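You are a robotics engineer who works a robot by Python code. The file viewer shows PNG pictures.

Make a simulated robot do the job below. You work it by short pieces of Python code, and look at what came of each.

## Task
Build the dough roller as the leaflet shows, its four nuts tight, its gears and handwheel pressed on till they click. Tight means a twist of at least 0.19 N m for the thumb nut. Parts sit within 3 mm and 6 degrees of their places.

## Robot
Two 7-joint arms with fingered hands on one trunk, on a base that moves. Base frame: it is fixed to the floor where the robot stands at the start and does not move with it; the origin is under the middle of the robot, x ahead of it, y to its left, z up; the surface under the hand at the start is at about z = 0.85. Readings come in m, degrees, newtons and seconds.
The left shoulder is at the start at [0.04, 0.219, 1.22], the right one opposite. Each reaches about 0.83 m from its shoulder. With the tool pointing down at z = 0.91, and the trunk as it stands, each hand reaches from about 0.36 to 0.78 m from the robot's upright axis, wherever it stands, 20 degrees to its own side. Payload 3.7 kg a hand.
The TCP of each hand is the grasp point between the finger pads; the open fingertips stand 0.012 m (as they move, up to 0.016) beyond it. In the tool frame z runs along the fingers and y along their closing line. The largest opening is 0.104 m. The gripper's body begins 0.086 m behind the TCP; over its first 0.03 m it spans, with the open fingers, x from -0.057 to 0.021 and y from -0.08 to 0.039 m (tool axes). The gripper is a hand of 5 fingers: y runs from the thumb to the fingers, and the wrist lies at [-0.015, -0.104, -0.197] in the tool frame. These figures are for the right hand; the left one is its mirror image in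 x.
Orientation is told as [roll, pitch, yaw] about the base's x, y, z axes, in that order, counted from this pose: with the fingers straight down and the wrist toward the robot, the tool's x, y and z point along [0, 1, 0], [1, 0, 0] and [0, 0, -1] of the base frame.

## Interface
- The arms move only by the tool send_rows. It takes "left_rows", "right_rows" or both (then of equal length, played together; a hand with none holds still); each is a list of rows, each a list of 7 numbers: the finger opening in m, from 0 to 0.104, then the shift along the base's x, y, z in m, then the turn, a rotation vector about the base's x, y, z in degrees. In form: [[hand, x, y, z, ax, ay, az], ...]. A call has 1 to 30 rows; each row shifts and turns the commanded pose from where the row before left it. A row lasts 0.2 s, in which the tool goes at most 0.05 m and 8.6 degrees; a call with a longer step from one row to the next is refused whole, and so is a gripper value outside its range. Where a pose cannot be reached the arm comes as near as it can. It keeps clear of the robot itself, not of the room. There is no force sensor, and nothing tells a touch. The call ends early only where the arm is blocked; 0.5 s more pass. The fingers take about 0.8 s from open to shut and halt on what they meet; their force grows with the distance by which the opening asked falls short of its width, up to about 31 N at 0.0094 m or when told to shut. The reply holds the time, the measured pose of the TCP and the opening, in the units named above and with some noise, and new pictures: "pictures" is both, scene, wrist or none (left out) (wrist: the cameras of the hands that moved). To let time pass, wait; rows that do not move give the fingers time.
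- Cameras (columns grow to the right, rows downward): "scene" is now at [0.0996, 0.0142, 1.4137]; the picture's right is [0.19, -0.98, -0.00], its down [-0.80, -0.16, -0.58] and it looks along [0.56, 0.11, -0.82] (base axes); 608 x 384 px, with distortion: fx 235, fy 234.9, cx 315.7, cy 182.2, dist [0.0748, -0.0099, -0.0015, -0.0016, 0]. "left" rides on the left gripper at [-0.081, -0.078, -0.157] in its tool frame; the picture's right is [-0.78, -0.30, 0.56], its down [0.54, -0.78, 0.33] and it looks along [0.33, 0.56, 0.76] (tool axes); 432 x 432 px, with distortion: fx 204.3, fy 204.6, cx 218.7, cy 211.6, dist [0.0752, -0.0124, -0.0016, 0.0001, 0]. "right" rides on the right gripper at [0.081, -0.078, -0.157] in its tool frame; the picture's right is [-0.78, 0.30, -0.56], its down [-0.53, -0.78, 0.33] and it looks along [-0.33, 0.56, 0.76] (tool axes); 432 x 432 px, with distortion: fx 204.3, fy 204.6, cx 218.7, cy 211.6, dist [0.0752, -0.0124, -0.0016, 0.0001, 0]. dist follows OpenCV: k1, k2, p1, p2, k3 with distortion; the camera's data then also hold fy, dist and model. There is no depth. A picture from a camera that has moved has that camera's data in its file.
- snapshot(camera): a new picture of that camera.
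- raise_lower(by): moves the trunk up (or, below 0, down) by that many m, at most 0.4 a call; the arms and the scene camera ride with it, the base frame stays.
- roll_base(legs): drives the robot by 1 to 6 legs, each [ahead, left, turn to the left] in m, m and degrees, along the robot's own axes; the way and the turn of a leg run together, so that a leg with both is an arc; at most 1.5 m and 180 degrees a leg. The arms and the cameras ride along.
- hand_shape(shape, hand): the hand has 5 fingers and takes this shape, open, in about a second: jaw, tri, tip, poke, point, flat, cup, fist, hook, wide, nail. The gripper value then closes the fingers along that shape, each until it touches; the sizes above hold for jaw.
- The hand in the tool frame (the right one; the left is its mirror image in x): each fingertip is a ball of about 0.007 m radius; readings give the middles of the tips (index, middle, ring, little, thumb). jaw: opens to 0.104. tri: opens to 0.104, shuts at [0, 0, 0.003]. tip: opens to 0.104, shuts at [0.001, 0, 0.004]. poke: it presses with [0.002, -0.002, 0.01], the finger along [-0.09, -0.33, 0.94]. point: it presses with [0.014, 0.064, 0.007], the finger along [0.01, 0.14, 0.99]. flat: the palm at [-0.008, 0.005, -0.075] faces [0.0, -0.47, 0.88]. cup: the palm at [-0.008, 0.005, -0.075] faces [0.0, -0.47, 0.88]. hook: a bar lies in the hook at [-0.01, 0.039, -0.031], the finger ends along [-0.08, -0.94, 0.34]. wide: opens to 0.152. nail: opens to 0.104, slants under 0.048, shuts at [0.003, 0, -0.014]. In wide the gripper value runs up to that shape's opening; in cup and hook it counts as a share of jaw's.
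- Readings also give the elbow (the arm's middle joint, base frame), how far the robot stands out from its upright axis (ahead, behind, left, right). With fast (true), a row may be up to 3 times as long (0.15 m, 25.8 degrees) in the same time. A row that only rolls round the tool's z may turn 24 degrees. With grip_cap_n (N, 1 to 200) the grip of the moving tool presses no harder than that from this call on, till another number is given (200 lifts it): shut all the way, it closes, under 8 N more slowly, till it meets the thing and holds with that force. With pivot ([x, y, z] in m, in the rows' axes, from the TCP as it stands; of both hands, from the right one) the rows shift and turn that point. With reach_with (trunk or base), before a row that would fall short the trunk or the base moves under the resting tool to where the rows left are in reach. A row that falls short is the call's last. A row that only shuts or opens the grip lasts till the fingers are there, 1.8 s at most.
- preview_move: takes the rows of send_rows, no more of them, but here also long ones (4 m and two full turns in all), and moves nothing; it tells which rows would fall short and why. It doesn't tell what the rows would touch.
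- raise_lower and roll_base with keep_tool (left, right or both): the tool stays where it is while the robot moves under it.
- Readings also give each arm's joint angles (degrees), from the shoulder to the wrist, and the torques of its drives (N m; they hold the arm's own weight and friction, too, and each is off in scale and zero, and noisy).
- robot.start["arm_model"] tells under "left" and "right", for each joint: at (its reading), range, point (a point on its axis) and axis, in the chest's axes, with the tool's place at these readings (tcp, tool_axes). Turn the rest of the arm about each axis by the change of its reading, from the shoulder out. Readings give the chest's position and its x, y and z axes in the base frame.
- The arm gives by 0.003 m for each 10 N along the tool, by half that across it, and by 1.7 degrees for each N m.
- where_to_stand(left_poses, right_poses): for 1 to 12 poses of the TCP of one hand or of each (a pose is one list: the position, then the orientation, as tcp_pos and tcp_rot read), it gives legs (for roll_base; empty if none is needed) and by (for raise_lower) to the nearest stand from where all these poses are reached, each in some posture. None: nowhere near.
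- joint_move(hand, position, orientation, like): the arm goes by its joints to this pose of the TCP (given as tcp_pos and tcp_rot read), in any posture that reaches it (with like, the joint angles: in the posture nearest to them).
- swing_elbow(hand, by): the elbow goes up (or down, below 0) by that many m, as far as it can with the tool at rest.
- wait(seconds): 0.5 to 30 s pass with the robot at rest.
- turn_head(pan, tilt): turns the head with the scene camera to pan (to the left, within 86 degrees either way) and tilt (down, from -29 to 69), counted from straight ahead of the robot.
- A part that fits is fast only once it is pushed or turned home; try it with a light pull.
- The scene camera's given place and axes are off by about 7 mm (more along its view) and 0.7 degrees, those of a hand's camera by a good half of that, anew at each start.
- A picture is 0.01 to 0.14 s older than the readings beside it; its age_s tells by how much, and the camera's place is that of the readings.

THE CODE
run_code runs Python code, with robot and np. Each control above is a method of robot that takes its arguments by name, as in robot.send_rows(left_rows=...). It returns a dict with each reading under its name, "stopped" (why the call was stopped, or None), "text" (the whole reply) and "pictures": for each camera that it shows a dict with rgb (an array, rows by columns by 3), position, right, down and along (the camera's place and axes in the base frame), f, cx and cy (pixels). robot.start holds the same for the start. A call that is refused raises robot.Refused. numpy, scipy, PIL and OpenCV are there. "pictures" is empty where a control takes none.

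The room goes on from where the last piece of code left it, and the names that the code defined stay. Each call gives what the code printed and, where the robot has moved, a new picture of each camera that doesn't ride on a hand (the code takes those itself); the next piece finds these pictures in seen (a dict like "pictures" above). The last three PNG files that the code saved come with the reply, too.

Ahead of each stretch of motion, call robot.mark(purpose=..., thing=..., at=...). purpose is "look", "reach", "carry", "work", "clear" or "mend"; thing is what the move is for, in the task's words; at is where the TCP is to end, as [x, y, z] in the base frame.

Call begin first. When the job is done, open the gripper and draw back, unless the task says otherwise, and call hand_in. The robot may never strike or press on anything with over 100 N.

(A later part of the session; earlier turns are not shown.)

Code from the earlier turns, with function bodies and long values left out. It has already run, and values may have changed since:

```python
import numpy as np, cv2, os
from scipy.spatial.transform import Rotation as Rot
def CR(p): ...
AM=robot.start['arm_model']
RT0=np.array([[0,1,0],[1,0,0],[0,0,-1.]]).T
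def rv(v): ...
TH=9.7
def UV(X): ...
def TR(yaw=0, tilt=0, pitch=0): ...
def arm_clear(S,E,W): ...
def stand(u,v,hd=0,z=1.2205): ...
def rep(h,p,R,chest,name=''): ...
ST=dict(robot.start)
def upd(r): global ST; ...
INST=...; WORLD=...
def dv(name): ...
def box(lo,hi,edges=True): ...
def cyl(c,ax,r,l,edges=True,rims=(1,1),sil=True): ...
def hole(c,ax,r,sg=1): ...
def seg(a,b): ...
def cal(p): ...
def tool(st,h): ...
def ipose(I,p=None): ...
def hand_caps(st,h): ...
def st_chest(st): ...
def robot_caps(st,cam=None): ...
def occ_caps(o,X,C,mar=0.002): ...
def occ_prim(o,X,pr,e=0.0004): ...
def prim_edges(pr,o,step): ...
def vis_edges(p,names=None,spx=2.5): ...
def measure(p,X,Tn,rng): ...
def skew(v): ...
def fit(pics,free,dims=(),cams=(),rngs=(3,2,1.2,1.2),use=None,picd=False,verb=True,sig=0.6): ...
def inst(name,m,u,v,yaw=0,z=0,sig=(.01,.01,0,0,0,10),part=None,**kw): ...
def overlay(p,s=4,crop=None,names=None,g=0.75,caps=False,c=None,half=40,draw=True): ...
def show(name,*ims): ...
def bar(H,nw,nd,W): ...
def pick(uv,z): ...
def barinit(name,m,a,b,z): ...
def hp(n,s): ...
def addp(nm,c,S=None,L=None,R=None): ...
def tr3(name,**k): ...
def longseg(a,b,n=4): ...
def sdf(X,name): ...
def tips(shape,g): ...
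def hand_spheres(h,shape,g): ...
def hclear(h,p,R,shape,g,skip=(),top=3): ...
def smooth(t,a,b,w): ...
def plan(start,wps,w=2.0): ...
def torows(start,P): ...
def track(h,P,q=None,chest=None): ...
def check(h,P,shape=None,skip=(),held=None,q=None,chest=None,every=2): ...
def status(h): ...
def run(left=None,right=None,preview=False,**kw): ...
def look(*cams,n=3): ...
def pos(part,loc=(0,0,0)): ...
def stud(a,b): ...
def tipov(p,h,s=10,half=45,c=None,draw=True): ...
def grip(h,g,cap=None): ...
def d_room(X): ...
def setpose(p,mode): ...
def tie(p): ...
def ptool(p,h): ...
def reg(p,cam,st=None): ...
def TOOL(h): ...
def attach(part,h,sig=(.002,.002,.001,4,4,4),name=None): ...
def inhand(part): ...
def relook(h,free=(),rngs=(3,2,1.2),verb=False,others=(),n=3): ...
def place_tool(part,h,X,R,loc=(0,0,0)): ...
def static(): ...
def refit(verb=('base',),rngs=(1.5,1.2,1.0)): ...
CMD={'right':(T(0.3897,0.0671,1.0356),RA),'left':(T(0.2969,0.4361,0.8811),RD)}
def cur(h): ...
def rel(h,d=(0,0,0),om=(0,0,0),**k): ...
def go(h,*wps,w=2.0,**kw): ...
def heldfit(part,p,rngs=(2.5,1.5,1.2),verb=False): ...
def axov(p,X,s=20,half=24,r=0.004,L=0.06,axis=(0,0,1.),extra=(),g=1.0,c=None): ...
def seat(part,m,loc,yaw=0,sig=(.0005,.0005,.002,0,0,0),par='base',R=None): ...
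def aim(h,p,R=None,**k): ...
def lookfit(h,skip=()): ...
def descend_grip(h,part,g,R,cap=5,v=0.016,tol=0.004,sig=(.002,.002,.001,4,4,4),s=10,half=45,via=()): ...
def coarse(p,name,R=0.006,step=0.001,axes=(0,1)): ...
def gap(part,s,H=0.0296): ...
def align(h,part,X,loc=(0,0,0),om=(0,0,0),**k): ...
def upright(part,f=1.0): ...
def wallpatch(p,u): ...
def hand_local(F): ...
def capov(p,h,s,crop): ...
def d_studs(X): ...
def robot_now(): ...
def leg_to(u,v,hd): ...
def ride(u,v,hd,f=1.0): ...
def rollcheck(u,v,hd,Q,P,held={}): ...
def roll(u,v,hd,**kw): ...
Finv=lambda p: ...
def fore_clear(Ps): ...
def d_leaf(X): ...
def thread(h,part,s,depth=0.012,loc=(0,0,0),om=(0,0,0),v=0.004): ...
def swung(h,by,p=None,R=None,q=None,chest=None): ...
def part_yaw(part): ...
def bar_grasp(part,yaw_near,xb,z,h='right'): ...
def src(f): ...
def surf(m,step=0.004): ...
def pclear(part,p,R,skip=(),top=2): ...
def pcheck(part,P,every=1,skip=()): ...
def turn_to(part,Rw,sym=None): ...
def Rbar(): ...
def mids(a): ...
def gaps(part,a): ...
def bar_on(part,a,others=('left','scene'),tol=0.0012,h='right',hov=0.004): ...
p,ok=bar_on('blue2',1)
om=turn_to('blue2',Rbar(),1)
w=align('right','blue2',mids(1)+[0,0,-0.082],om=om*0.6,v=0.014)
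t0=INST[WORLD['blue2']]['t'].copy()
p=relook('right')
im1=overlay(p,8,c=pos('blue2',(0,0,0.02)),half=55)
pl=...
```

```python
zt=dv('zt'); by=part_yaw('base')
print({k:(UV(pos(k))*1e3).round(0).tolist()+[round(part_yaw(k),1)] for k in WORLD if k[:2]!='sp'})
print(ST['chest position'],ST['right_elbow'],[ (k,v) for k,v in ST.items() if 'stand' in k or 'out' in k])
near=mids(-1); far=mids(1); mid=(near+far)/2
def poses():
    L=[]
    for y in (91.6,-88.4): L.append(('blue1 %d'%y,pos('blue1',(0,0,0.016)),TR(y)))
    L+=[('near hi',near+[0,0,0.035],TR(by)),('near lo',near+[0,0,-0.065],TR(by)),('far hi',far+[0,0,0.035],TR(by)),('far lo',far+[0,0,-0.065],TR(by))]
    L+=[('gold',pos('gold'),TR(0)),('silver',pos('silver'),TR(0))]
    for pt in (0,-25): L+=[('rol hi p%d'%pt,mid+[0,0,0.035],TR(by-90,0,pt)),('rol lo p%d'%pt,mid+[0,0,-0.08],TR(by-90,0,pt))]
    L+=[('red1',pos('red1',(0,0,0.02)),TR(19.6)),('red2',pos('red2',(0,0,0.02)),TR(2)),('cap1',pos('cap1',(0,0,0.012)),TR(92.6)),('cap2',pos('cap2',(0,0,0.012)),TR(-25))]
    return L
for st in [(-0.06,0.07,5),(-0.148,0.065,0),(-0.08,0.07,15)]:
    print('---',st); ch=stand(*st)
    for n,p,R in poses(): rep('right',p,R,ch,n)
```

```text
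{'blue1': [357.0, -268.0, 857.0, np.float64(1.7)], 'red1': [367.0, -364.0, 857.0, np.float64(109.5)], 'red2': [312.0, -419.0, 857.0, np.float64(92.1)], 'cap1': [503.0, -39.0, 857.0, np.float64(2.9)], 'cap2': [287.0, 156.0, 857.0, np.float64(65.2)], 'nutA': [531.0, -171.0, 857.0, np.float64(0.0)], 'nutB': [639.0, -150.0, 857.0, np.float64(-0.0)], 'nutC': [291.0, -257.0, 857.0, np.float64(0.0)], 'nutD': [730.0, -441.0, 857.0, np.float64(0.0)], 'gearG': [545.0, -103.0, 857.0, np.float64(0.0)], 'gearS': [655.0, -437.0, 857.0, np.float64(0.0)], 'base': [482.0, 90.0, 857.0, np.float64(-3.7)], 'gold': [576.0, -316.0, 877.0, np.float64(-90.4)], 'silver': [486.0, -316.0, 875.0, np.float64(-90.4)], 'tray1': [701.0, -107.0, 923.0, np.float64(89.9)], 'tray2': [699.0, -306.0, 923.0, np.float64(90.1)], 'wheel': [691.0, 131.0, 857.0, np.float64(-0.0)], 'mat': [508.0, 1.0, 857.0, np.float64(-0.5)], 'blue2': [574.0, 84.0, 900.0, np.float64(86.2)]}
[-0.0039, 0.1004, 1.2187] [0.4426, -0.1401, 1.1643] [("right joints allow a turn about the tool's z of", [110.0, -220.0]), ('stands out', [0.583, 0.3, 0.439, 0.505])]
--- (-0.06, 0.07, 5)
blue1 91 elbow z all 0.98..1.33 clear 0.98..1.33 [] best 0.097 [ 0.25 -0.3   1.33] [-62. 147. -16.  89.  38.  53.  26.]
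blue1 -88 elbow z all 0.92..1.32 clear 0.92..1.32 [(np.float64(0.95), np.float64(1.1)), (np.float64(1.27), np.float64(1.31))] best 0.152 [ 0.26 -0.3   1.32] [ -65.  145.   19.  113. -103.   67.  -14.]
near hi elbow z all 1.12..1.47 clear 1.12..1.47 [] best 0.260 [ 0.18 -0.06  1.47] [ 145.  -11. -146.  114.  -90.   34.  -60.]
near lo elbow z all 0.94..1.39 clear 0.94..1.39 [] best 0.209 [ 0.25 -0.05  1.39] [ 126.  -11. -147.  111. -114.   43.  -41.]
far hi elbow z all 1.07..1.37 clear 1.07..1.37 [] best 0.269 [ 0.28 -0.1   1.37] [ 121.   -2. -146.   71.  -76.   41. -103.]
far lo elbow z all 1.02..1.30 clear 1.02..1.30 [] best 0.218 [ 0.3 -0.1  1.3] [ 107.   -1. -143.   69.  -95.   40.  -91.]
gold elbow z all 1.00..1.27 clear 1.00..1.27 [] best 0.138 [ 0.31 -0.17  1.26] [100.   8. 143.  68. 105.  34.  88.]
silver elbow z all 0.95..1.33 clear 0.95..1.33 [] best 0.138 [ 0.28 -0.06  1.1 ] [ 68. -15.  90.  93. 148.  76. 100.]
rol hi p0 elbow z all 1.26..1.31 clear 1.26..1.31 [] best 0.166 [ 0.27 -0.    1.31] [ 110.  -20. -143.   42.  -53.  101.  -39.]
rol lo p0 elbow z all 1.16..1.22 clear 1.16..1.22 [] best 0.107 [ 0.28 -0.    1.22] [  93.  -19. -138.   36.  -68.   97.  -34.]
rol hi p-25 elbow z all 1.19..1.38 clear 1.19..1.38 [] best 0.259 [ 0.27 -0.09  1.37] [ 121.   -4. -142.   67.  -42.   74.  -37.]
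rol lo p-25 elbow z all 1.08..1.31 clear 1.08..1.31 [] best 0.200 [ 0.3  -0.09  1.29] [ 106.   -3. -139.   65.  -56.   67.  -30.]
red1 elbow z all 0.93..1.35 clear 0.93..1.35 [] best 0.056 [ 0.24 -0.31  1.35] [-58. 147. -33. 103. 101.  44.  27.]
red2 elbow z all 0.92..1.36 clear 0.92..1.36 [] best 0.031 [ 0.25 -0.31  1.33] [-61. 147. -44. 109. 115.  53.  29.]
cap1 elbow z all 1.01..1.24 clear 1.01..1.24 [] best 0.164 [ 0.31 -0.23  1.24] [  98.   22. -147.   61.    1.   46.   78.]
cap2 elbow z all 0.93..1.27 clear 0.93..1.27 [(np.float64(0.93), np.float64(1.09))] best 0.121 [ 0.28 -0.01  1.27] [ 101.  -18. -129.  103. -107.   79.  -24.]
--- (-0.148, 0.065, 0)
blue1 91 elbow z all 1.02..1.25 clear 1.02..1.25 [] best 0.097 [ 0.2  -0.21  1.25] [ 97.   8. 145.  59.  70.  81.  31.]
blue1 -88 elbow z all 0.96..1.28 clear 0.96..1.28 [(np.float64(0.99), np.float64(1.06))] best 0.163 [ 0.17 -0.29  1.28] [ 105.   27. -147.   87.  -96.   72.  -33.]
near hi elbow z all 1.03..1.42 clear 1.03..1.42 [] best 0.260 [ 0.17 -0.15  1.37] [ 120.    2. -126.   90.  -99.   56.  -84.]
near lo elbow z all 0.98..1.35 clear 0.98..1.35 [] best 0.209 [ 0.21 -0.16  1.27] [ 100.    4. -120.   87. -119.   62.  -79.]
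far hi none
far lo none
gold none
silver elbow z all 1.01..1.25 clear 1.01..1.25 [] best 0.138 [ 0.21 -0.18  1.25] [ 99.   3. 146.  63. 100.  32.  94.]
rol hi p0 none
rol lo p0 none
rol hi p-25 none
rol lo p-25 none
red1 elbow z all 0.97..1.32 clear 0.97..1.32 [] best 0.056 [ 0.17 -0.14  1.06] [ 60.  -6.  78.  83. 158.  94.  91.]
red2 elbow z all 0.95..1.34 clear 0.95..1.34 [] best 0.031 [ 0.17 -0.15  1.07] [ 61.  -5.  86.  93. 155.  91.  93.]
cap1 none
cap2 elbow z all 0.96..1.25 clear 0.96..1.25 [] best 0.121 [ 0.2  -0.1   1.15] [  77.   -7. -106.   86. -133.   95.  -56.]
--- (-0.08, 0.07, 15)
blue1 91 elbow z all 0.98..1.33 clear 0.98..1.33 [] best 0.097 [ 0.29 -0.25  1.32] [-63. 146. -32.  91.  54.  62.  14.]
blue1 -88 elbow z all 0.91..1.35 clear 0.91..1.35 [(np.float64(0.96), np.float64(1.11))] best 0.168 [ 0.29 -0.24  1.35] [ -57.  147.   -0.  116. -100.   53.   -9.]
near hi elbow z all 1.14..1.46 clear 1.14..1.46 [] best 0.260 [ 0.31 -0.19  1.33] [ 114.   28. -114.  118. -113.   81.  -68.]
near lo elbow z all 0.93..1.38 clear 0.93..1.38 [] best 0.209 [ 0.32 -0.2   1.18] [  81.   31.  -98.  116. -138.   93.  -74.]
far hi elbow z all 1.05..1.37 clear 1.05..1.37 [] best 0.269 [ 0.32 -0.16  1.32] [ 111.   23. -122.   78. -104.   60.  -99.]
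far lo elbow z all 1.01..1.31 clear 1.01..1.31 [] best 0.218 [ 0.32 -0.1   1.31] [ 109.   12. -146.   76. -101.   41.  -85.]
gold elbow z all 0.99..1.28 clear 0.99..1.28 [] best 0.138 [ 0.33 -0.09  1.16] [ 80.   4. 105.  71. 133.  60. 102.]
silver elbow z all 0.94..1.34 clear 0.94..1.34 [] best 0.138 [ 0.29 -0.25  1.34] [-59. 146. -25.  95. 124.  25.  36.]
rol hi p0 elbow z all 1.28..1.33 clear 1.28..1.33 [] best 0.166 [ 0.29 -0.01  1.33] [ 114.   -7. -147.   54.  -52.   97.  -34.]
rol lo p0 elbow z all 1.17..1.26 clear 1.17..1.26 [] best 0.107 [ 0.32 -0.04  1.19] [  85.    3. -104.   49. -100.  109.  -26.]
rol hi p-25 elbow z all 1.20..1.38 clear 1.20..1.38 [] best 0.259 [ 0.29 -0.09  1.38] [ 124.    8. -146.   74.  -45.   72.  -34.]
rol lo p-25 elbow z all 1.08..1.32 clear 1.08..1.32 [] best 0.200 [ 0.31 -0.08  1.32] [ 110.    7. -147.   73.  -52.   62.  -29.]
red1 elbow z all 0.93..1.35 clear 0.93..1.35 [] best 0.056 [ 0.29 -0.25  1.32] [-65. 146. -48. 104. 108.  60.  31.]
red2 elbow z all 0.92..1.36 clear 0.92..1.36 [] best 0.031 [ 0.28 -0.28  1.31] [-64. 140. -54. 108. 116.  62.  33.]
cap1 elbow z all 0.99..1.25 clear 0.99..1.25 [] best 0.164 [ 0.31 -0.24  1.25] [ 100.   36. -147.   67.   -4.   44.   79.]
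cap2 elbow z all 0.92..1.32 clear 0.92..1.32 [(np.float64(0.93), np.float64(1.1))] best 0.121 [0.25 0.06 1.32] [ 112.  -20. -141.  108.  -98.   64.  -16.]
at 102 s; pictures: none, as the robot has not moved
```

```python
RG=AM['right']['rg']
def simseq(h,start,q,ch,seq,verb=True):
    """seq: (name,p,R); straight paths, min-norm IK"""
    worst=[]; st=start
    for nm,p,R in seq:
        P=plan(st,[dict(p=p,R=R,v=0.05,a=12)],w=0.5); tr=track(h,P,q,ch); q=tr[-1][0]; st=P[-1]
        c=np.array([np.r_[arm_clear(Ps[1],Ps[3][None],Ps[5])[0],fore_clear(Ps)] for _,_,_,Ps in tr]).min(0)
        Q=np.array([t[0] for t in tr]); mar=np.minimum(Q-AM[h]['rg'][:,0],AM[h]['rg'][:,1]-Q).min(0); e=max(t[1] for t in tr); a=max(t[2] for t in tr)
        E=tr[-1][3][3]; ey=((E-ch[0])@ch[1])
        worst.append((nm,c.min(),mar.min(),e,a))
        if verb: print('%-10s'%nm,'E',(UV(E)*1e3).round(0),'Ech',(ey*1e3).round(0),'q',q.round(0),'clr',(c*1e3).round(0),'margin j%d %.0f'%(mar.argmin()+1,mar.min()),'IK %.0f %.0f'%(e*1e3,a) if e>0.002 or a>1 else '')
    return q,st,worst
up=lambda p,z:np.r_[p[:2],z]
def pick(n,p,R,z=1.04): return [(n+'^',up(p,z),R),(n,p,R),(n+'^',up(p,z),R)]
def seqA(yb=91.6,pt=-20,yc=92.6):
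    S=pick('blue1',pos('blue1',(0,0,0.016)),TR(yb))+pick('near',near+[0,0,-0.065],TR(by))
    S+=pick('gold',pos('gold'),TR(0,0,0))+pick('rol',mid+[0,0,-0.08],TR(by-90,0,pt),1.05)
    S+=pick('red1',pos('red1',(0,0,0.02)),TR(19.6))+pick('far',far+[0,0,-0.055],TR(by))+pick('red2',pos('red2',(0,0,0.02)),TR(2))+pick('near',near+[0,0,-0.055],TR(by))
    S+=pick('silver',pos('silver'),TR(0,0,0))+pick('rol',mid+[0,0,-0.04],TR(by-90,0,pt),1.05)
    S+=pick('cap1',pos('cap1',(0,0,0.012)),TR(yc))+pick('far',far+[0,0,-0.02],TR(by))+pick('cap2',pos('cap2',(0,0,0.012)),TR(-25))+pick('near',near+[0,0,-0.02],TR(by))
    return S
# the lift off the studs, at the present stand
P0=plan(cur('right'),[dict(p=up(CMD['right'][0],1.04),v=0.04)]); q0=track('right',P0)[-1][0]; print(q0.round(0))
for st in [(-0.06,0.07,5)]:
    F,Rr=ride(*st); ch=stand(*st); s0=(F(P0[-1][0]),Rr@P0[-1][1],0.044); print(st,UV(s0[0]).round(3))
    simseq('right',s0,q0,ch,seqA())
```

```text
[ 86.  47. -81. 109.  54. -91.  80.]
(-0.06, 0.07, 5) [ 0.479 -0.097  1.04 ]
blue1^     E [  92. -448. 1215.] Ech [ 103. -529.   -6.] q [ 80.  81. -75.  96. 124. -83. -73.] clr [435.   3. 368. 289. 248.] margin j4 27 
blue1      E [ 111. -439. 1180.] Ech [ 122. -522.  -40.] q [ 63.  76. -86.  89. 124. -63. -90.] clr [511.   4. 368. 168. 391.] margin j6 37 
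blue1^     E [  92. -448. 1215.] Ech [ 103. -529.   -6.] q [ 80.  82. -76.  96. 124. -83. -73.] clr [511.   4. 368. 204. 398.] margin j6 32 
near^      E [ 312. -203. 1211.] Ech [ 342. -305.   -9.] q [  88.   19.  -85.  114.   53. -102.   97.] clr [262.   3. 381. 291. 201.] margin j6 13 
near       E [ 305. -204. 1157.] Ech [ 336. -305.  -64.] q [ 78.  19. -94. 111.  40. -94. 101.] clr [209. 247. 416. 232. 113.] margin j6 15 
near^      E [ 312. -203. 1212.] Ech [ 342. -305.   -9.] q [  88.   19.  -85.  114.   53. -102.   97.] clr [224. 247. 414. 254. 138.] margin j6 13 
gold^      E [ 187. -400. 1212.] Ech [ 202. -490.   -8.] q [ 85.  62. -80.  75.  74. -60.  20.] clr [289.  49. 272. 292. 199.] margin j6 16 
gold       E [ 195. -386. 1157.] Ech [ 211. -477.  -63.] q [ 69.  58. -85.  68.  70. -39.  24.] clr [511.  51. 272. 172. 351.] margin j6 59 
gold^      E [ 187. -400. 1212.] Ech [ 202. -490.   -8.] q [ 86.  62. -80.  75.  74. -60.  20.] clr [511.  51. 272. 207. 360.] margin j6 55 
rol^       E [ 317. -125. 1226.] Ech [ 354. -227.    5.] q [  90.    5.  -80.   63.   78. -115.  154.] clr [249.  57. 274. 297. 207.] margin j6 0 
rol        E [ 311. -125. 1160.] Ech [ 348. -226.  -61.] q [  78.    5.  -86.   61.   71. -103.  154.] clr [183. 308. 274. 240. 103.] margin j6 3 
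rol^       E [ 317. -125. 1226.] Ech [ 354. -227.    5.] q [  90.    5.  -80.   63.   78. -115.  154.] clr [196. 308. 274. 254. 126.] margin j6 0 
red1^      E [ -16. -462. 1225.] Ech [  -6. -534.    5.] q [ 87. 101. -85. 110.  96. -55.  -7.] clr [274. -10. 291. 304. 214.] margin j6 1 
red1       E [  22. -461. 1217.] Ech [  31. -536.   -3.] q [  75.   94. -105.  103.   90.  -24.   -9.] clr [511. -10. 470. 172. 441.] margin j4 34 
red1^      E [ -16. -462. 1224.] Ech [  -6. -534.    4.] q [ 88. 101. -85. 110.  96. -56.  -7.] clr [511. -10. 470. 207. 452.] margin j4 34 
far^       E [ 316. -174. 1222.] Ech [ 349. -276.    2.] q [ 90.  14. -87.  71.  55. -78.  69.] clr [271. -10. 274. 299. 191.] margin j4 27 
far        E [ 313. -171. 1175.] Ech [ 347. -272.  -45.] q [ 81.  13. -91.  69.  48. -71.  73.] clr [223. 278. 274. 242. 106.] margin j2 36 
far^       E [ 316. -174. 1222.] Ech [ 349. -276.    2.] q [ 90.  14. -87.  71.  55. -78.  69.] clr [237. 278. 274. 269. 130.] margin j6 37 
red2^      E [ -85. -451. 1227.] Ech [ -74. -516.    6.] q [ 88. 114. -86. 115.  89. -55.   5.] clr [299. -10. 291. 301. 191.] margin j4 19 
red2       E [ -44. -459. 1223.] Ech [ -34. -528.    2.] q [  82.  106. -114.  109.   70.  -24.   16.] clr [511.  -7. 535. 173. 478.] margin j4 29 
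red2^      E [ -85. -451. 1228.] Ech [ -74. -516.    7.] q [ 87. 114. -85. 115.  89. -55.   5.] clr [511.  -4. 535. 207. 492.] margin j4 29 
near^      E [ 312. -204. 1213.] Ech [ 343. -305.   -7.] q [  88.   19.  -85.  114.   53. -101.   97.] clr [262. -10. 414. 293. 201.] margin j4 5 
near       E [ 306. -204. 1164.] Ech [ 337. -305.  -57.] q [ 79.  19. -94. 112.  42. -94. 101.] clr [214. 247. 415. 242. 121.] margin j6 15 
near^      E [ 312. -204. 1213.] Ech [ 343. -305.   -7.] q [  88.   19.  -85.  114.   53. -101.   97.] clr [227. 247. 414. 259. 143.] margin j6 14 
silver^    E [ 111. -442. 1217.] Ech [ 122. -525.   -3.] q [ 85.  78. -82.  99.  72. -61.  30.] clr [293.  10. 361. 294. 201.] margin j6 16 
silver     E [ 129. -432. 1181.] Ech [ 140. -516.  -40.] q [ 69.  73. -91.  93.  57. -37.  42.] clr [511.  10. 361. 170. 351.] margin j4 45 
silver^    E [ 111. -442. 1218.] Ech [ 122. -525.   -3.] q [ 86.  78. -82.  99.  72. -61.  30.] clr [511.  10. 361. 205. 359.] margin j4 45 
rol^       E [ 317. -125. 1224.] Ech [ 354. -227.    3.] q [  90.    5.  -79.   63.   77. -115.  154.] clr [249.  19. 274. 297. 206.] margin j6 0 
rol        E [ 314. -127. 1178.] Ech [ 351. -229.  -43.] q [  82.    5.  -83.   63.   73. -107.  154.] clr [203. 308. 274. 259. 137.] margin j6 2 
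rol^       E [ 317. -125. 1224.] Ech [ 354. -227.    3.] q [  90.    5.  -79.   63.   77. -115.  154.] clr [216. 308. 274. 272. 158.] margin j6 0 
cap1^      E [ 283. -256. 1130.] Ech [ 309. -355.  -90.] q [  73.   29. -113.    2.  164. -115.  172.] clr [253.  85. 134. 159. 194.] margin j3 0 IK 214 74
cap1       E [ 247. -259. 1059.] Ech [ 274. -355. -161.] q [  57.   29. -113.    2.  164. -115.  172.] clr [456.  80. 218.  24. 297.] margin j4 0 IK 226 73
cap1^      E [ 283. -256. 1130.] Ech [ 309. -355.  -90.] q [  73.   29. -113.    2.  164. -115.  172.] clr [460.  81. 205.  46. 297.] margin j4 0 IK 214 74
far^       E [  87. -307.  963.] Ech [ 110. -388. -258.] q [  15.   36.  -81.    2.  164. -115.  172.] clr [476. -45. 225. -47. 306.] margin j4 0 IK 686 120
far        E [  38. -271.  932.] Ech [  64. -348. -288.] q [   5.   28.  -79.    2.  164. -115.  172.] clr [482.  28. 636.  70. 377.] margin j4 0 IK 706 117
far^       E [  13. -231.  916.] Ech [  43. -306. -305.] q [   0.   19.  -76.    2.  164. -115.  172.] clr [463.  83. 701. 136. 371.] margin j4 0 IK 743 116
cap2^      E [ 22. -27. 927.] Ech [  70. -104. -294.] q [   3.  -23.   28.    2.  164. -115.  165.] clr [171. 200. 573.   7. 172.] margin j2 0 IK 691 109
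cap2       E [-14. -30. 925.] Ech [  34. -104. -296.] q [  -4.  -23.   30.    2.  164. -115.  167.] clr [288. 308. 714. 155. 289.] margin j2 0 IK 325 75
cap2^      E [ 22. -27. 927.] Ech [  69. -104. -294.] q [   3.  -23.   28.    2.  164. -115.  165.] clr [275. 308. 704. 144. 278.] margin j2 0 IK 348 76
near^      E [ 76. -23. 938.] Ech [ 123. -104. -283.] q [  13.  -23.   30.    2.  164. -115.  151.] clr [205. 308. 623.  57. 210.] margin j2 0 IK 329 86
near       E [ 57. -24. 933.] Ech [ 105. -104. -288.] q [  10.  -23.   29.    2.  164. -115.  152.] clr [218. 308. 641.  75. 223.] margin j2 0 IK 279 85
near^      E [ 76. -23. 938.] Ech [ 123. -104. -283.] q [  13.  -23.   30.    2.  164. -115.  151.] clr [205. 308. 623.  57. 210.] margin j2 0 IK 292 86
at 102 s; pictures: none, as the robot has not moved
```

```python
def ytp(R):
    M=rv([0,0,-TH])@R@RT0.T; a=Rot.from_matrix(M).as_euler('xyz',degrees=True); return np.array([a[2],a[0],-a[1]])
def simseq(h,start,q,ch,seq,verb=True):
    worst=[]; p0,a0=start
    for nm,p,a in seq:
        a=np.array(a,float); n=int(max(np.linalg.norm(p-p0)/0.06,np.abs(a-a0).max()/15))+1
        P=[(p0+(p-p0)*f,TR(*(a0+(a-a0)*f)),0) for f in np.arange(1,n+1)/n]; tr=track(h,P,q,ch); q=tr[-1][0]; p0,a0=p,a
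        c=np.array([np.r_[arm_clear(Ps[1],Ps[3][None],Ps[5])[0],fore_clear(Ps)] for _,_,_,Ps in tr]).min(0)
        Q=np.array([t[0] for t in tr]); mar=np.minimum(Q-AM[h]['rg'][:,0],AM[h]['rg'][:,1]-Q).min(0); e=max(t[1] for t in tr); an=max(t[2] for t in tr)
        E=tr[-1][3][3]; worst.append((nm,c.min(),mar.min(),e,an))
        if verb: print('%-8s'%nm,'E',(UV(E)*1e3).round(0),'q',q.round(0),'clr',(c*1e3).round(0),'j%d %.0f'%(mar.argmin()+1,mar.min()),'IK %.0f %.0f'%(e*1e3,an) if e>0.002 or an>1 else '')
    return q,(p0,a0),worst
def seqA(yb=91.6,pt=-25,yc=92.6):
    S=pick('blue1',pos('blue1',(0,0,0.016)),(yb,0,0))+pick('near',near+[0,0,-0.065],(by,0,0))
    S+=pick('gold',pos('gold'),(0,0,0))+pick('rol',mid+[0,0,-0.08],(by-90,0,pt),1.04)
    S+=pick('red1',pos('red1',(0,0,0.02)),(19.6,0,0))+pick('far',far+[0,0,-0.055],(by,0,0))+pick('red2',pos('red2',(0,0,0.02)),(2,0,0))+pick('near',near+[0,0,-0.055],(by,0,0))
    S+=pick('silver',pos('silver'),(0,0,0))+pick('rol',mid+[0,0,-0.04],(by-90,0,pt),1.04)
    S+=pick('cap1',pos('cap1',(0,0,0.012)),(yc,0,0))+pick('far',far+[0,0,-0.02],(by,0,0))+pick('cap2',pos('cap2',(0,0,0.012)),(-25,0,0))+pick('near',near+[0,0,-0.02],(by,0,0))
    return S
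def trial(st,seq,verb=False):
    F,Rr=ride(*st); ch=stand(*st); q,s,w=simseq('right',(F(P0[-1][0]),ytp(Rr@P0[-1][1])),q0,ch,seq,verb)
    a=min(w,key=lambda x:x[1]); b=min(w,key=lambda x:x[2]); c=max(w,key=lambda x:x[3]); print(st,'clear %s %.0f'%(a[0],a[1]*1e3),'margin %s %.0f'%(b[0],b[2]),'ik %s %.0f'%(c[0],c[3]*1e3))
for st in [(-0.11,0.10,21.5),(-0.09,0.10,21.5),(-0.13,0.10,21.5),(-0.085,0.11,12),(-0.06,0.115,5),(-0.11,0.115,15)]:
    trial(st,seqA())
trial((-0.11,0.10,21.5),seqA(),True)
```

```text
(-0.11, 0.1, 21.5) clear red2^ 31 margin rol^ 0 ik gold 0
(-0.09, 0.1, 21.5) clear red2^ 31 margin rol^ 0 ik silver^ 0
(-0.13, 0.1, 21.5) clear red2^ 31 margin rol^ 0 ik red2 0
(-0.085, 0.11, 12) clear red2^ 31 margin rol^ 0 ik gold 0
(-0.06, 0.115, 5) clear red2^ 31 margin cap2^ 0 ik red1 0
(-0.11, 0.115, 15) clear red2^ 31 margin rol^ 0 ik gold 0
blue1^   E [  82. -397. 1229.] q [ 84. 102. -82.  89. 128. -87. -83.] clr [335.  54. 368. 290. 198.] j4 23 
blue1    E [ 121. -386. 1217.] q [  74.   94. -106.   82.  138.  -63. -105.] clr [466.  55. 368. 168. 391.] j5 26 
blue1^   E [  83. -397. 1227.] q [ 86. 102. -84.  89. 128. -87. -83.] clr [466.  55. 368. 224. 403.] j6 28 
near^    E [ 304. -203. 1199.] q [  84.   46.  -79.  123.   52. -103.   95.] clr [262.  52. 389. 281. 200.] j4 12 
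near     E [ 295. -205. 1152.] q [ 73.  46. -88. 120.  38. -94.  99.] clr [209. 247. 426. 232. 113.] j6 17 
near^    E [ 304. -203. 1199.] q [  84.   46.  -79.  123.   52. -103.   95.] clr [235. 247. 422. 257. 155.] j6 12 
gold^    E [ 180. -356. 1216.] q [ 81.  82. -76.  70.  81. -58.  10.] clr [306.  88. 272. 283. 199.] j6 19 
gold     E [ 198. -340. 1181.] q [ 63.  76. -85.  62.  88. -32.  11.] clr [466.  97. 272. 172. 351.] j4 60 
gold^    E [ 180. -356. 1217.] q [ 81.  82. -77.  70.  81. -58.  10.] clr [466.  96. 272. 227. 366.] j6 57 
rol^     E [ 320. -142. 1195.] q [  83.   35.  -70.   78.   76. -115.  155.] clr [261. 105. 263. 277. 194.] j6 0 
rol      E [ 310. -145. 1143.] q [  72.   35.  -75.   76.   69. -102.  154.] clr [200. 306. 275. 224. 104.] j6 6 
rol^     E [ 320. -142. 1195.] q [  83.   35.  -70.   78.   76. -115.  155.] clr [231. 306. 275. 249. 152.] j6 0 
red1^    E [ -20. -405. 1233.] q [ 86. 120. -85. 101. 105. -56. -21.] clr [302.  46. 294. 279. 209.] j6 0 
red1     E [  13. -406. 1209.] q [  91.  114. -119.   94.  108.  -29.  -32.] clr [466.  46. 470. 172. 441.] j2 27 
red1^    E [ -20. -405. 1234.] q [ 85. 120. -85. 101. 105. -55. -21.] clr [466.  46. 470. 227. 457.] j2 27 
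far^     E [ 314. -170. 1197.] q [ 83.  40. -77.  81.  50. -82.  65.] clr [271.  46. 274. 278. 189.] j4 30 
far      E [ 308. -170. 1157.] q [ 75.  39. -80.  79.  44. -73.  70.] clr [223. 280. 274. 239. 105.] j6 37 
far^     E [ 314. -170. 1198.] q [ 83.  40. -77.  81.  50. -82.  65.] clr [247. 280. 274. 259. 146.] j6 33 
red2^    E [ -81. -392. 1255.] q [ 80. 132. -85. 105. 101. -49.  -9.] clr [315.  31. 300. 278. 191.] j2 15 
red2     E [ -46. -402. 1216.] q [  88.  124. -118.   99.   94.  -25.  -12.] clr [466.  31. 535. 173. 478.] j2 16 
red2^    E [ -81. -392. 1256.] q [ 80. 132. -85. 105. 101. -49.  -9.] clr [466.  31. 535. 227. 498.] j2 15 
near^    E [ 302. -197. 1166.] q [  75.   44.  -69.  123.   48. -108.   90.] clr [262.  49. 424. 247. 198.] j4 5 
near     E [ 287. -205. 1125.] q [ 65.  45. -77. 121.  36. -98.  93.] clr [214. 247. 431. 206. 120.] j6 12 
near^    E [ 302. -196. 1166.] q [  75.   44.  -69.  123.   48. -108.   90.] clr [238. 250. 424. 226. 158.] j6 7 
silver^  E [  95. -393. 1245.] q [ 64. 100. -66.  94.  82. -53.  20.] clr [306.  59. 361. 253. 201.] j6 13 
silver   E [ 132. -381. 1218.] q [ 54.  92. -84.  87.  71. -26.  33.] clr [466.  60. 361. 170. 351.] j2 48 
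silver^  E [  95. -393. 1244.] q [ 65. 100. -67.  94.  82. -53.  20.] clr [466.  59. 361. 225. 365.] j2 47 
rol^     E [ 320. -142. 1195.] q [  83.   35.  -70.   78.   76. -115.  155.] clr [261.  70. 275. 260. 194.] j6 0 
rol      E [ 314. -146. 1159.] q [  75.   35.  -73.   78.   72. -107.  155.] clr [221. 306. 275. 241. 137.] j6 4 
rol^     E [ 320. -142. 1195.] q [  83.   35.  -70.   78.   76. -115.  155.] clr [241. 307. 275. 258. 166.] j6 0 
cap1^    E [ 264. -274. 1193.] q [ 78.  60. -68.  72. 113. -81. -62.] clr [266. 159. 220. 274. 199.] j6 1 
cap1     E [ 261. -258. 1131.] q [ 60.  55. -71.  63. 115. -65. -77.] clr [370. 177. 220. 164. 161.] j6 40 
cap1^    E [ 264. -274. 1194.] q [ 78.  60. -68.  72. 113. -81. -62.] clr [399. 177. 220. 221. 185.] j6 34 
far^     E [ 314. -172. 1211.] q [ 87.  40. -82.  81.  53. -80.  67.] clr [271. 172. 235. 276. 190.] j6 35 
far      E [ 312. -172. 1185.] q [ 81.  40. -84.  81.  49. -75.  70.] clr [241. 280. 274. 267. 137.] j6 40 
far^     E [ 314. -172. 1211.] q [ 87.  40. -82.  81.  53. -80.  67.] clr [271. 280. 274. 292. 190.] j6 35 
cap2^    E [ 322.  -72. 1267.] q [  99.   22.  -95.  123.   75. -114.  143.] clr [198. 275. 332. 287. 181.] j6 0 
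cap2     E [ 319.  -54. 1169.] q [  82.   18. -113.  115.   52. -102.  149.] clr [121. 363. 401. 167. 125.] j6 4 
cap2^    E [ 322.  -72. 1267.] q [  99.   22.  -95.  123.   75. -114.  143.] clr [146. 363. 401. 224. 156.] j6 1 
near^    E [ 301. -204. 1264.] q [ 101.   46. -100.  123.   59.  -92.  102.] clr [224. 248. 408. 330. 205.] j6 10 
near     E [ 305. -199. 1236.] q [  95.   45. -104.  122.   51.  -88.  106.] clr [231. 253. 421. 277. 153.] j4 22 
near^    E [ 301. -204. 1264.] q [ 101.   46. -100.  123.   59.  -92.  102.] clr [262. 248. 425. 330. 205.] j4 21 
(-0.11, 0.1, 21.5) clear red2^ 31 margin rol^ 0 ik gold 0
at 102 s; pictures: none, as the robot has not moved
```

```python
P0=plan(cur('right'),[dict(p=up(CMD['right'][0],1.045),v=0.035)])
check('right',P0,every=1)
q0=track('right',P0)[-1][0]
rollcheck(-0.11,0.10,21.5,{'left':ST['left_joint angles'],'right':q0},{'left':cur('left'),'right':P0[-1]}); print(leg_to(-0.11,0.10,21.5))
```

```text
0 [576.  92. 941.] g44 E [ 416. -211. 1165.] q [ 76.  47. -87. 107.  43. -82.  86.] arm [222. 241. 266. 239. 110.] [(9.4, 'base', 'thb0'), (15.7, 'blue2', 'thb2')] 
1 [576.  92. 960.] g44 E [ 417. -212. 1173.] q [ 78.  47. -86. 108.  46. -83.  85.] arm [232. 240. 266. 254. 127.] [(15.1, 'base', 'thb0'), (28.4, 'blue2', 'ix2')] 
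2 [576.  92. 990.] g44 E [ 419. -212. 1185.] q [ 81.  47. -84. 109.  49. -86.  83.] arm [247. 240. 266. 266. 152.] [(20.1, 'base', 'ix2'), (54.4, 'blue2', 'ix2')] 
3 [ 576.   92. 1019.] g44 E [ 420. -212. 1198.] q [ 84.  47. -82. 109.  52. -89.  82.] arm [262. 240. 266. 279. 178.] [(24.0, 'base', 'ix2'), (82.5, 'blue2', 'mid2')] 
4 [ 576.   92. 1039.] g44 E [ 421. -211. 1206.] q [ 86.  47. -81. 109.  54. -90.  81.] arm [272. 241. 266. 287. 196.] [(36.6, 'base', 'ix2'), (101.3, 'blue2', 'mid2')] 
5 [ 576.   92. 1045.] g44 E [ 421. -211. 1209.] q [ 87.  47. -81. 109.  55. -91.  80.] arm [275. 241. 266. 290. 201.] [(41.7, 'base', 'ix2'), (107.6, 'blue2', 'mid2')] 
l [ 467.  345. 1193.] [213. 770. 380. 295.] [(64.5, 'leaflet', 'mid2')] r [ 576.   92. 1045.] [275. 241. 266. 290.] [(41.7, 'base', 'ix2')]
l [ 443.  345. 1193.] [214. 770. 404. 295.] [(64.5, 'leaflet', 'mid2')] r [ 552.   93. 1045.] [275. 241. 290. 290.] [(33.7, 'base', 'ix2')]
l [ 419.  345. 1193.] [217. 770. 428. 295.] [(64.5, 'leaflet', 'mid2')] r [ 527.   93. 1045.] [275. 242. 315. 290.] [(37.2, 'base', 'ix2')]
l [ 394.  345. 1193.] [220. 770. 453. 295.] [(64.5, 'leaflet', 'mid2')] r [ 503.   93. 1045.] [275. 242. 339. 290.] [(49.7, 'base', 'ring2')]
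l [ 370.  345. 1193.] [224. 770. 477. 295.] [(64.6, 'leaflet', 'mid2')] r [ 479.   93. 1045.] [275. 242. 364. 290.] [(66.5, 'base', 'thb2')]
l [ 346.  346. 1193.] [229. 770. 501. 295.] [(64.6, 'leaflet', 'mid2')] r [ 454.   93. 1045.] [275. 242. 388. 290.] [(50.7, 'base', 'thb2')]
[-0.1130325476142128, 0.04534960082605363, 0.0]
at 102 s; pictures: none, as the robot has not moved
```

```python
robot.mark(purpose='clear',thing='blue block',at=[float(x) for x in P0[-1][0]])
run(right=P0)
pr=relook('right',['blue2'],verb=True)
robot.mark(purpose='reach',thing='second blue block',at=[float(x) for x in pos('blue1',(0,0,0.016))])
roll(-0.11,0.10,21.5)
upd(robot.turn_head(pan=-30,tilt=50))
ps,pl,pr=look('scene','left','right')
for p in (ps,pl,pr): p['loose']=np.r_[25,25,25,12,12,12] if p is ps else np.r_[25,25,8,8,8,8]
fit([ps,pl,pr],[],use=[x for x in WORLD.values()],picd=True,rngs=(4,3,2,1.2),verb=False)
for p in (ps,pl,pr): print(p['cam'],(CR(p).T@p['d'][:3]*1e3).round(1),np.degrees(CR(p).T@p['d'][3:]).round(2))
show('s.png',overlay(ps,3)); show('r.png',overlay(pl,2),overlay(pr,2))
```

```text
right uvz [ 574.2   90.2 1045.3] rpy [0.1 1.5 0.3] gap 0.043 E [ 423. -213. 1212.] q [86.7, 47.7, -80.3, 110.2, 55.0, -92.2, 80.5] t 104.8
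   off [-1.9 -2.2  0.3] [-0.4 -0.1 -0.1]
blue2_s33 uvz [574.4  84.1 899.9] rpy [-0.1 -0.1 86.3] sd [0.34 0.34 1.34] [0.7 0.6 0.4] n 75 mad 0.20
left uvz [ 341.7  345.5 1191.2] rpy [-0.1  0.  -3.2] gap 0.0406 E [  10.  550. 1347.] q [118.2, 32.5, -95.8, 96.9, 90.2, -68.2, 43.1] t 106.7
right uvz [ 445.8   91.1 1045.9] rpy [0.1 1.4 0.5] gap 0.043 E [ 292. -212. 1211.] q [86.7, 47.6, -80.3, 110.1, 55.0, -92.2, 80.4] t 106.7
robot [-116.  100.    0.] 21.9 []
scene [ 1.2 -0.3  0.3] [ 0.03  0.05 -0.  ]
left [ 0.8 -0.3 -0.6] [ 0.01  0.06 -0.04]
right [-0.2 -0.3 -0.2] [0.01 0.06 0.05]
at 108 s; pictures: scene, s.png, r.png
```

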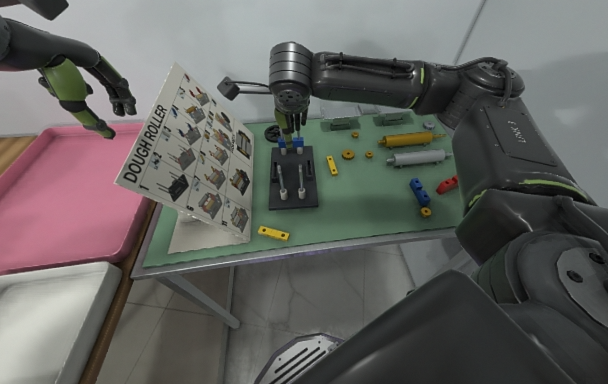

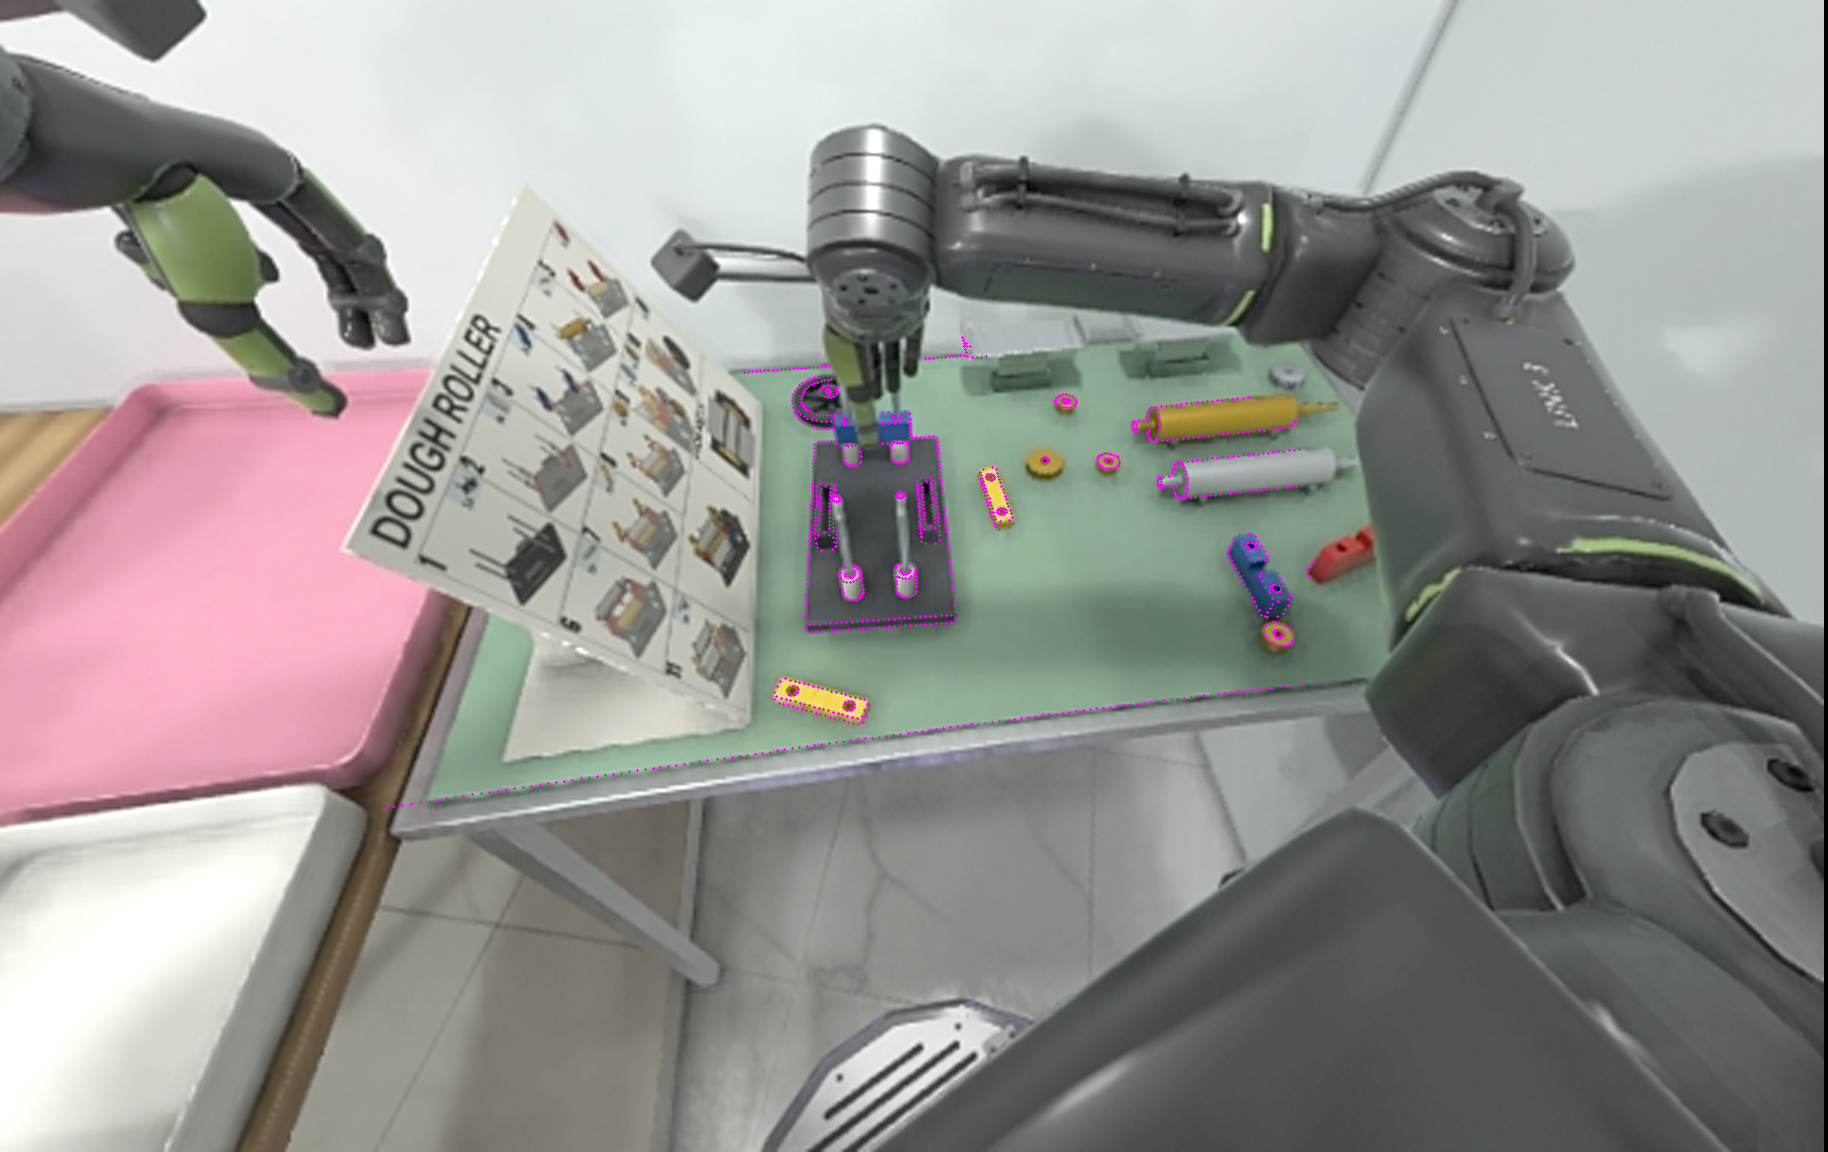

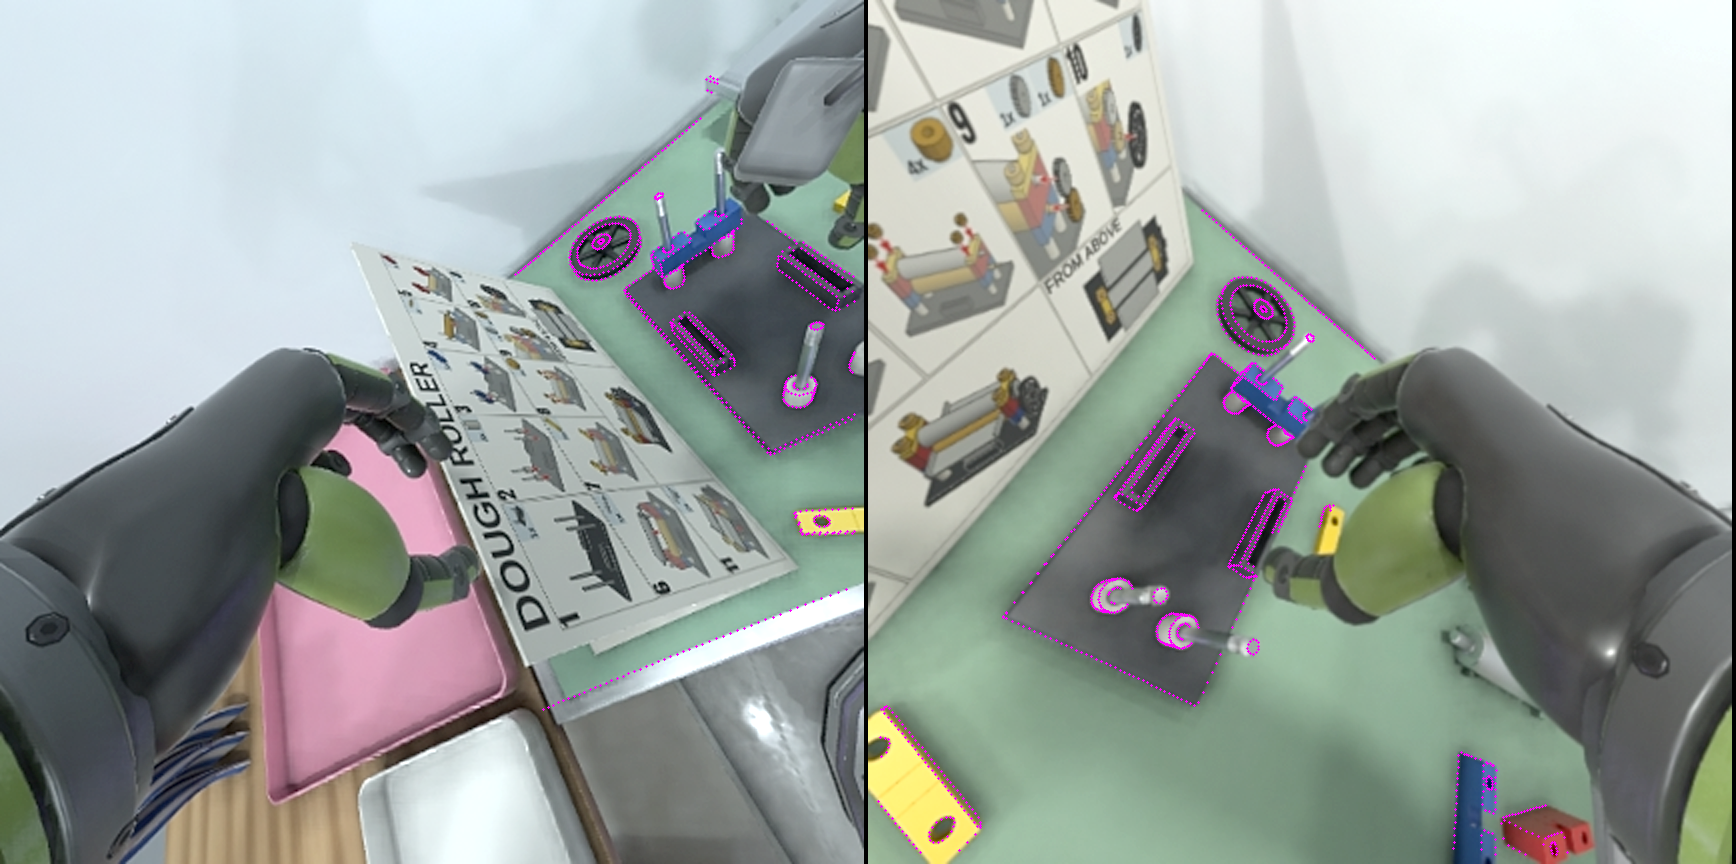

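```python
g2,R2,y2=bar_grasp('blue1',90,0.008,0.016); print(UV(g2)*1e3,y2,hclear('right',g2,R2,'jaw',0.043,top=5))
p0=CMD['right'][0]
P=plan(cur('right'),[dict(p=up(0.25*p0+0.75*g2,1.02),R=TR(70),v=0.045,a=8),dict(p=g2+[0,0,0.045],R=R2,v=0.04,a=8)],w=2.5)
check('right',P); run(right=P,preview=True)
```

```text
[ 348.7649 -267.8775  872.7664] 91.71010399035382 [(5.0, 'table', 'mid2'), (12.7, 'blue1', 'mid2'), (17.0, 'red1', 'thb1'), (34.7, 'nutC', 'ix2'), (71.0, 'silver', 'lit2')]
0 [ 444.   85. 1045.] g44 E [ 292. -220. 1208.] q [ 86.  49. -80. 111.  55. -91.  79.] arm [284. 232. 398. 289. 193.] [(42.9, 'base', 'thb2'), (138.2, 'spA', 'thb2')] 
2 [ 432.   39. 1041.] g44 E [ 257. -280. 1207.] q [ 85.  61. -79. 118.  58. -80.  65.] arm [338. 172. 405. 288. 201.] [(46.3, 'base', 'thb2'), (135.9, 'spA', 'thb2')] 
4 [ 415.  -21. 1035.] g44 E [ 196. -343. 1211.] q [ 82.  77. -78. 121.  68. -65.  40.] arm [408. 109. 408. 294. 231.] [(81.5, 'base', 'ix2'), (145.7, 'spA', 'ix2')] 
6 [ 399.  -82. 1029.] g44 E [ 137. -380. 1220.] q [ 81.  90. -79. 119.  87. -55.   7.] arm [471.  72. 405. 309. 277.] [(120.4, 'base', 'ix2'), (155.1, 'cap1', 'mid2')] 
8 [ 383. -142. 1023.] g44 E [  96. -395. 1227.] q [ 80.  98. -81. 112. 109. -56. -31.] arm [471.  57. 398. 314. 328.] [(155.5, 'table', 'mid2'), (156.5, 'blue1', 'thb2')] 
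10 [ 367. -199.  995.] g44 E [  80. -400. 1228.] q [ 79. 101. -86. 103. 123. -62. -62.] arm [471.  52. 388. 291. 366.] [(105.8, 'blue1', 'thb2'), (127.5, 'table', 'mid2')] 
12 [ 354. -248.  940.] g44 E [  87. -398. 1225.] q [ 77. 100. -95.  92. 131. -66. -88.] arm [471.  54. 380. 236. 390.] [(46.5, 'blue1', 'thb2'), (54.1, 'red1', 'thb2')] 
14 [ 349. -268.  918.] g44 E [  95. -396. 1223.] q [ 76.  98. -98.  86. 133. -68. -98.] arm [471.  56. 376. 213. 401.] [(26.0, 'red1', 'thb2'), (28.9, 'blue1', 'mid2')] 
15 rows: every row is in reach
at 108 s; pictures: scene
```

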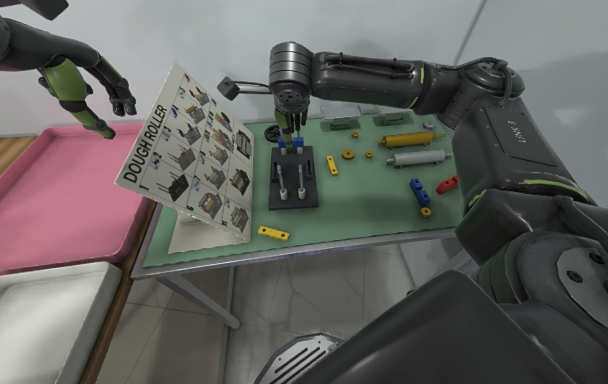

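```python
robot.mark(purpose='reach',thing='second blue block',at=[float(x) for x in g2])
run(right=P)
ps=relook('right',['blue1','red1','nutC'],verb=True,others=('scene',))
g2,R2,y2=bar_grasp('blue1',90,0.008,0.016); print(UV(g2)*1e3,y2)
print(hclear('right',g2,R2,'jaw',0.043,top=5))
show('r.png',tipov(ps[0],'right',7,60,c=g2),overlay(ps[0],2))
```

```text
right uvz [ 349.9 -267.6  916.7] rpy [ 0.3  0.1 91.6] gap 0.043 E [  93. -396. 1220.] q [73.2, 98.3, -95.1, 87.0, 133.5, -68.3, -97.3] t 112.3
   off [ 1.2  0.3 -1.1] [-0.2  0.3 -0.1]
blue1 uvz [ 356.8 -267.7  856.8] rpy [ 0.  -0.   1.7] sd [0.15 0.24 0.  ] [0.  0.  0.5] n 118 mad 0.15
red1 uvz [ 366.7 -363.7  856.8] rpy [ -0.   -0.  109.9] sd [0.13 0.11 0.  ] [0.  0.  0.3] n 164 mad 0.20
nutC uvz [ 290.3 -256.6  856.8] rpy [-0.  0. -0.] sd [0.15 0.18 0.  ] [0. 0. 0.] n 80 mad 0.18
[ 348.7755 -267.948   872.7664] 91.67061680724325
[(5.0, 'table', 'mid2'), (12.7, 'blue1', 'mid2'), (17.0, 'red1', 'thb1'), (35.0, 'nutC', 'ix2'), (70.9, 'silver', 'lit2')]
at 112 s; pictures: scene, r.png
```

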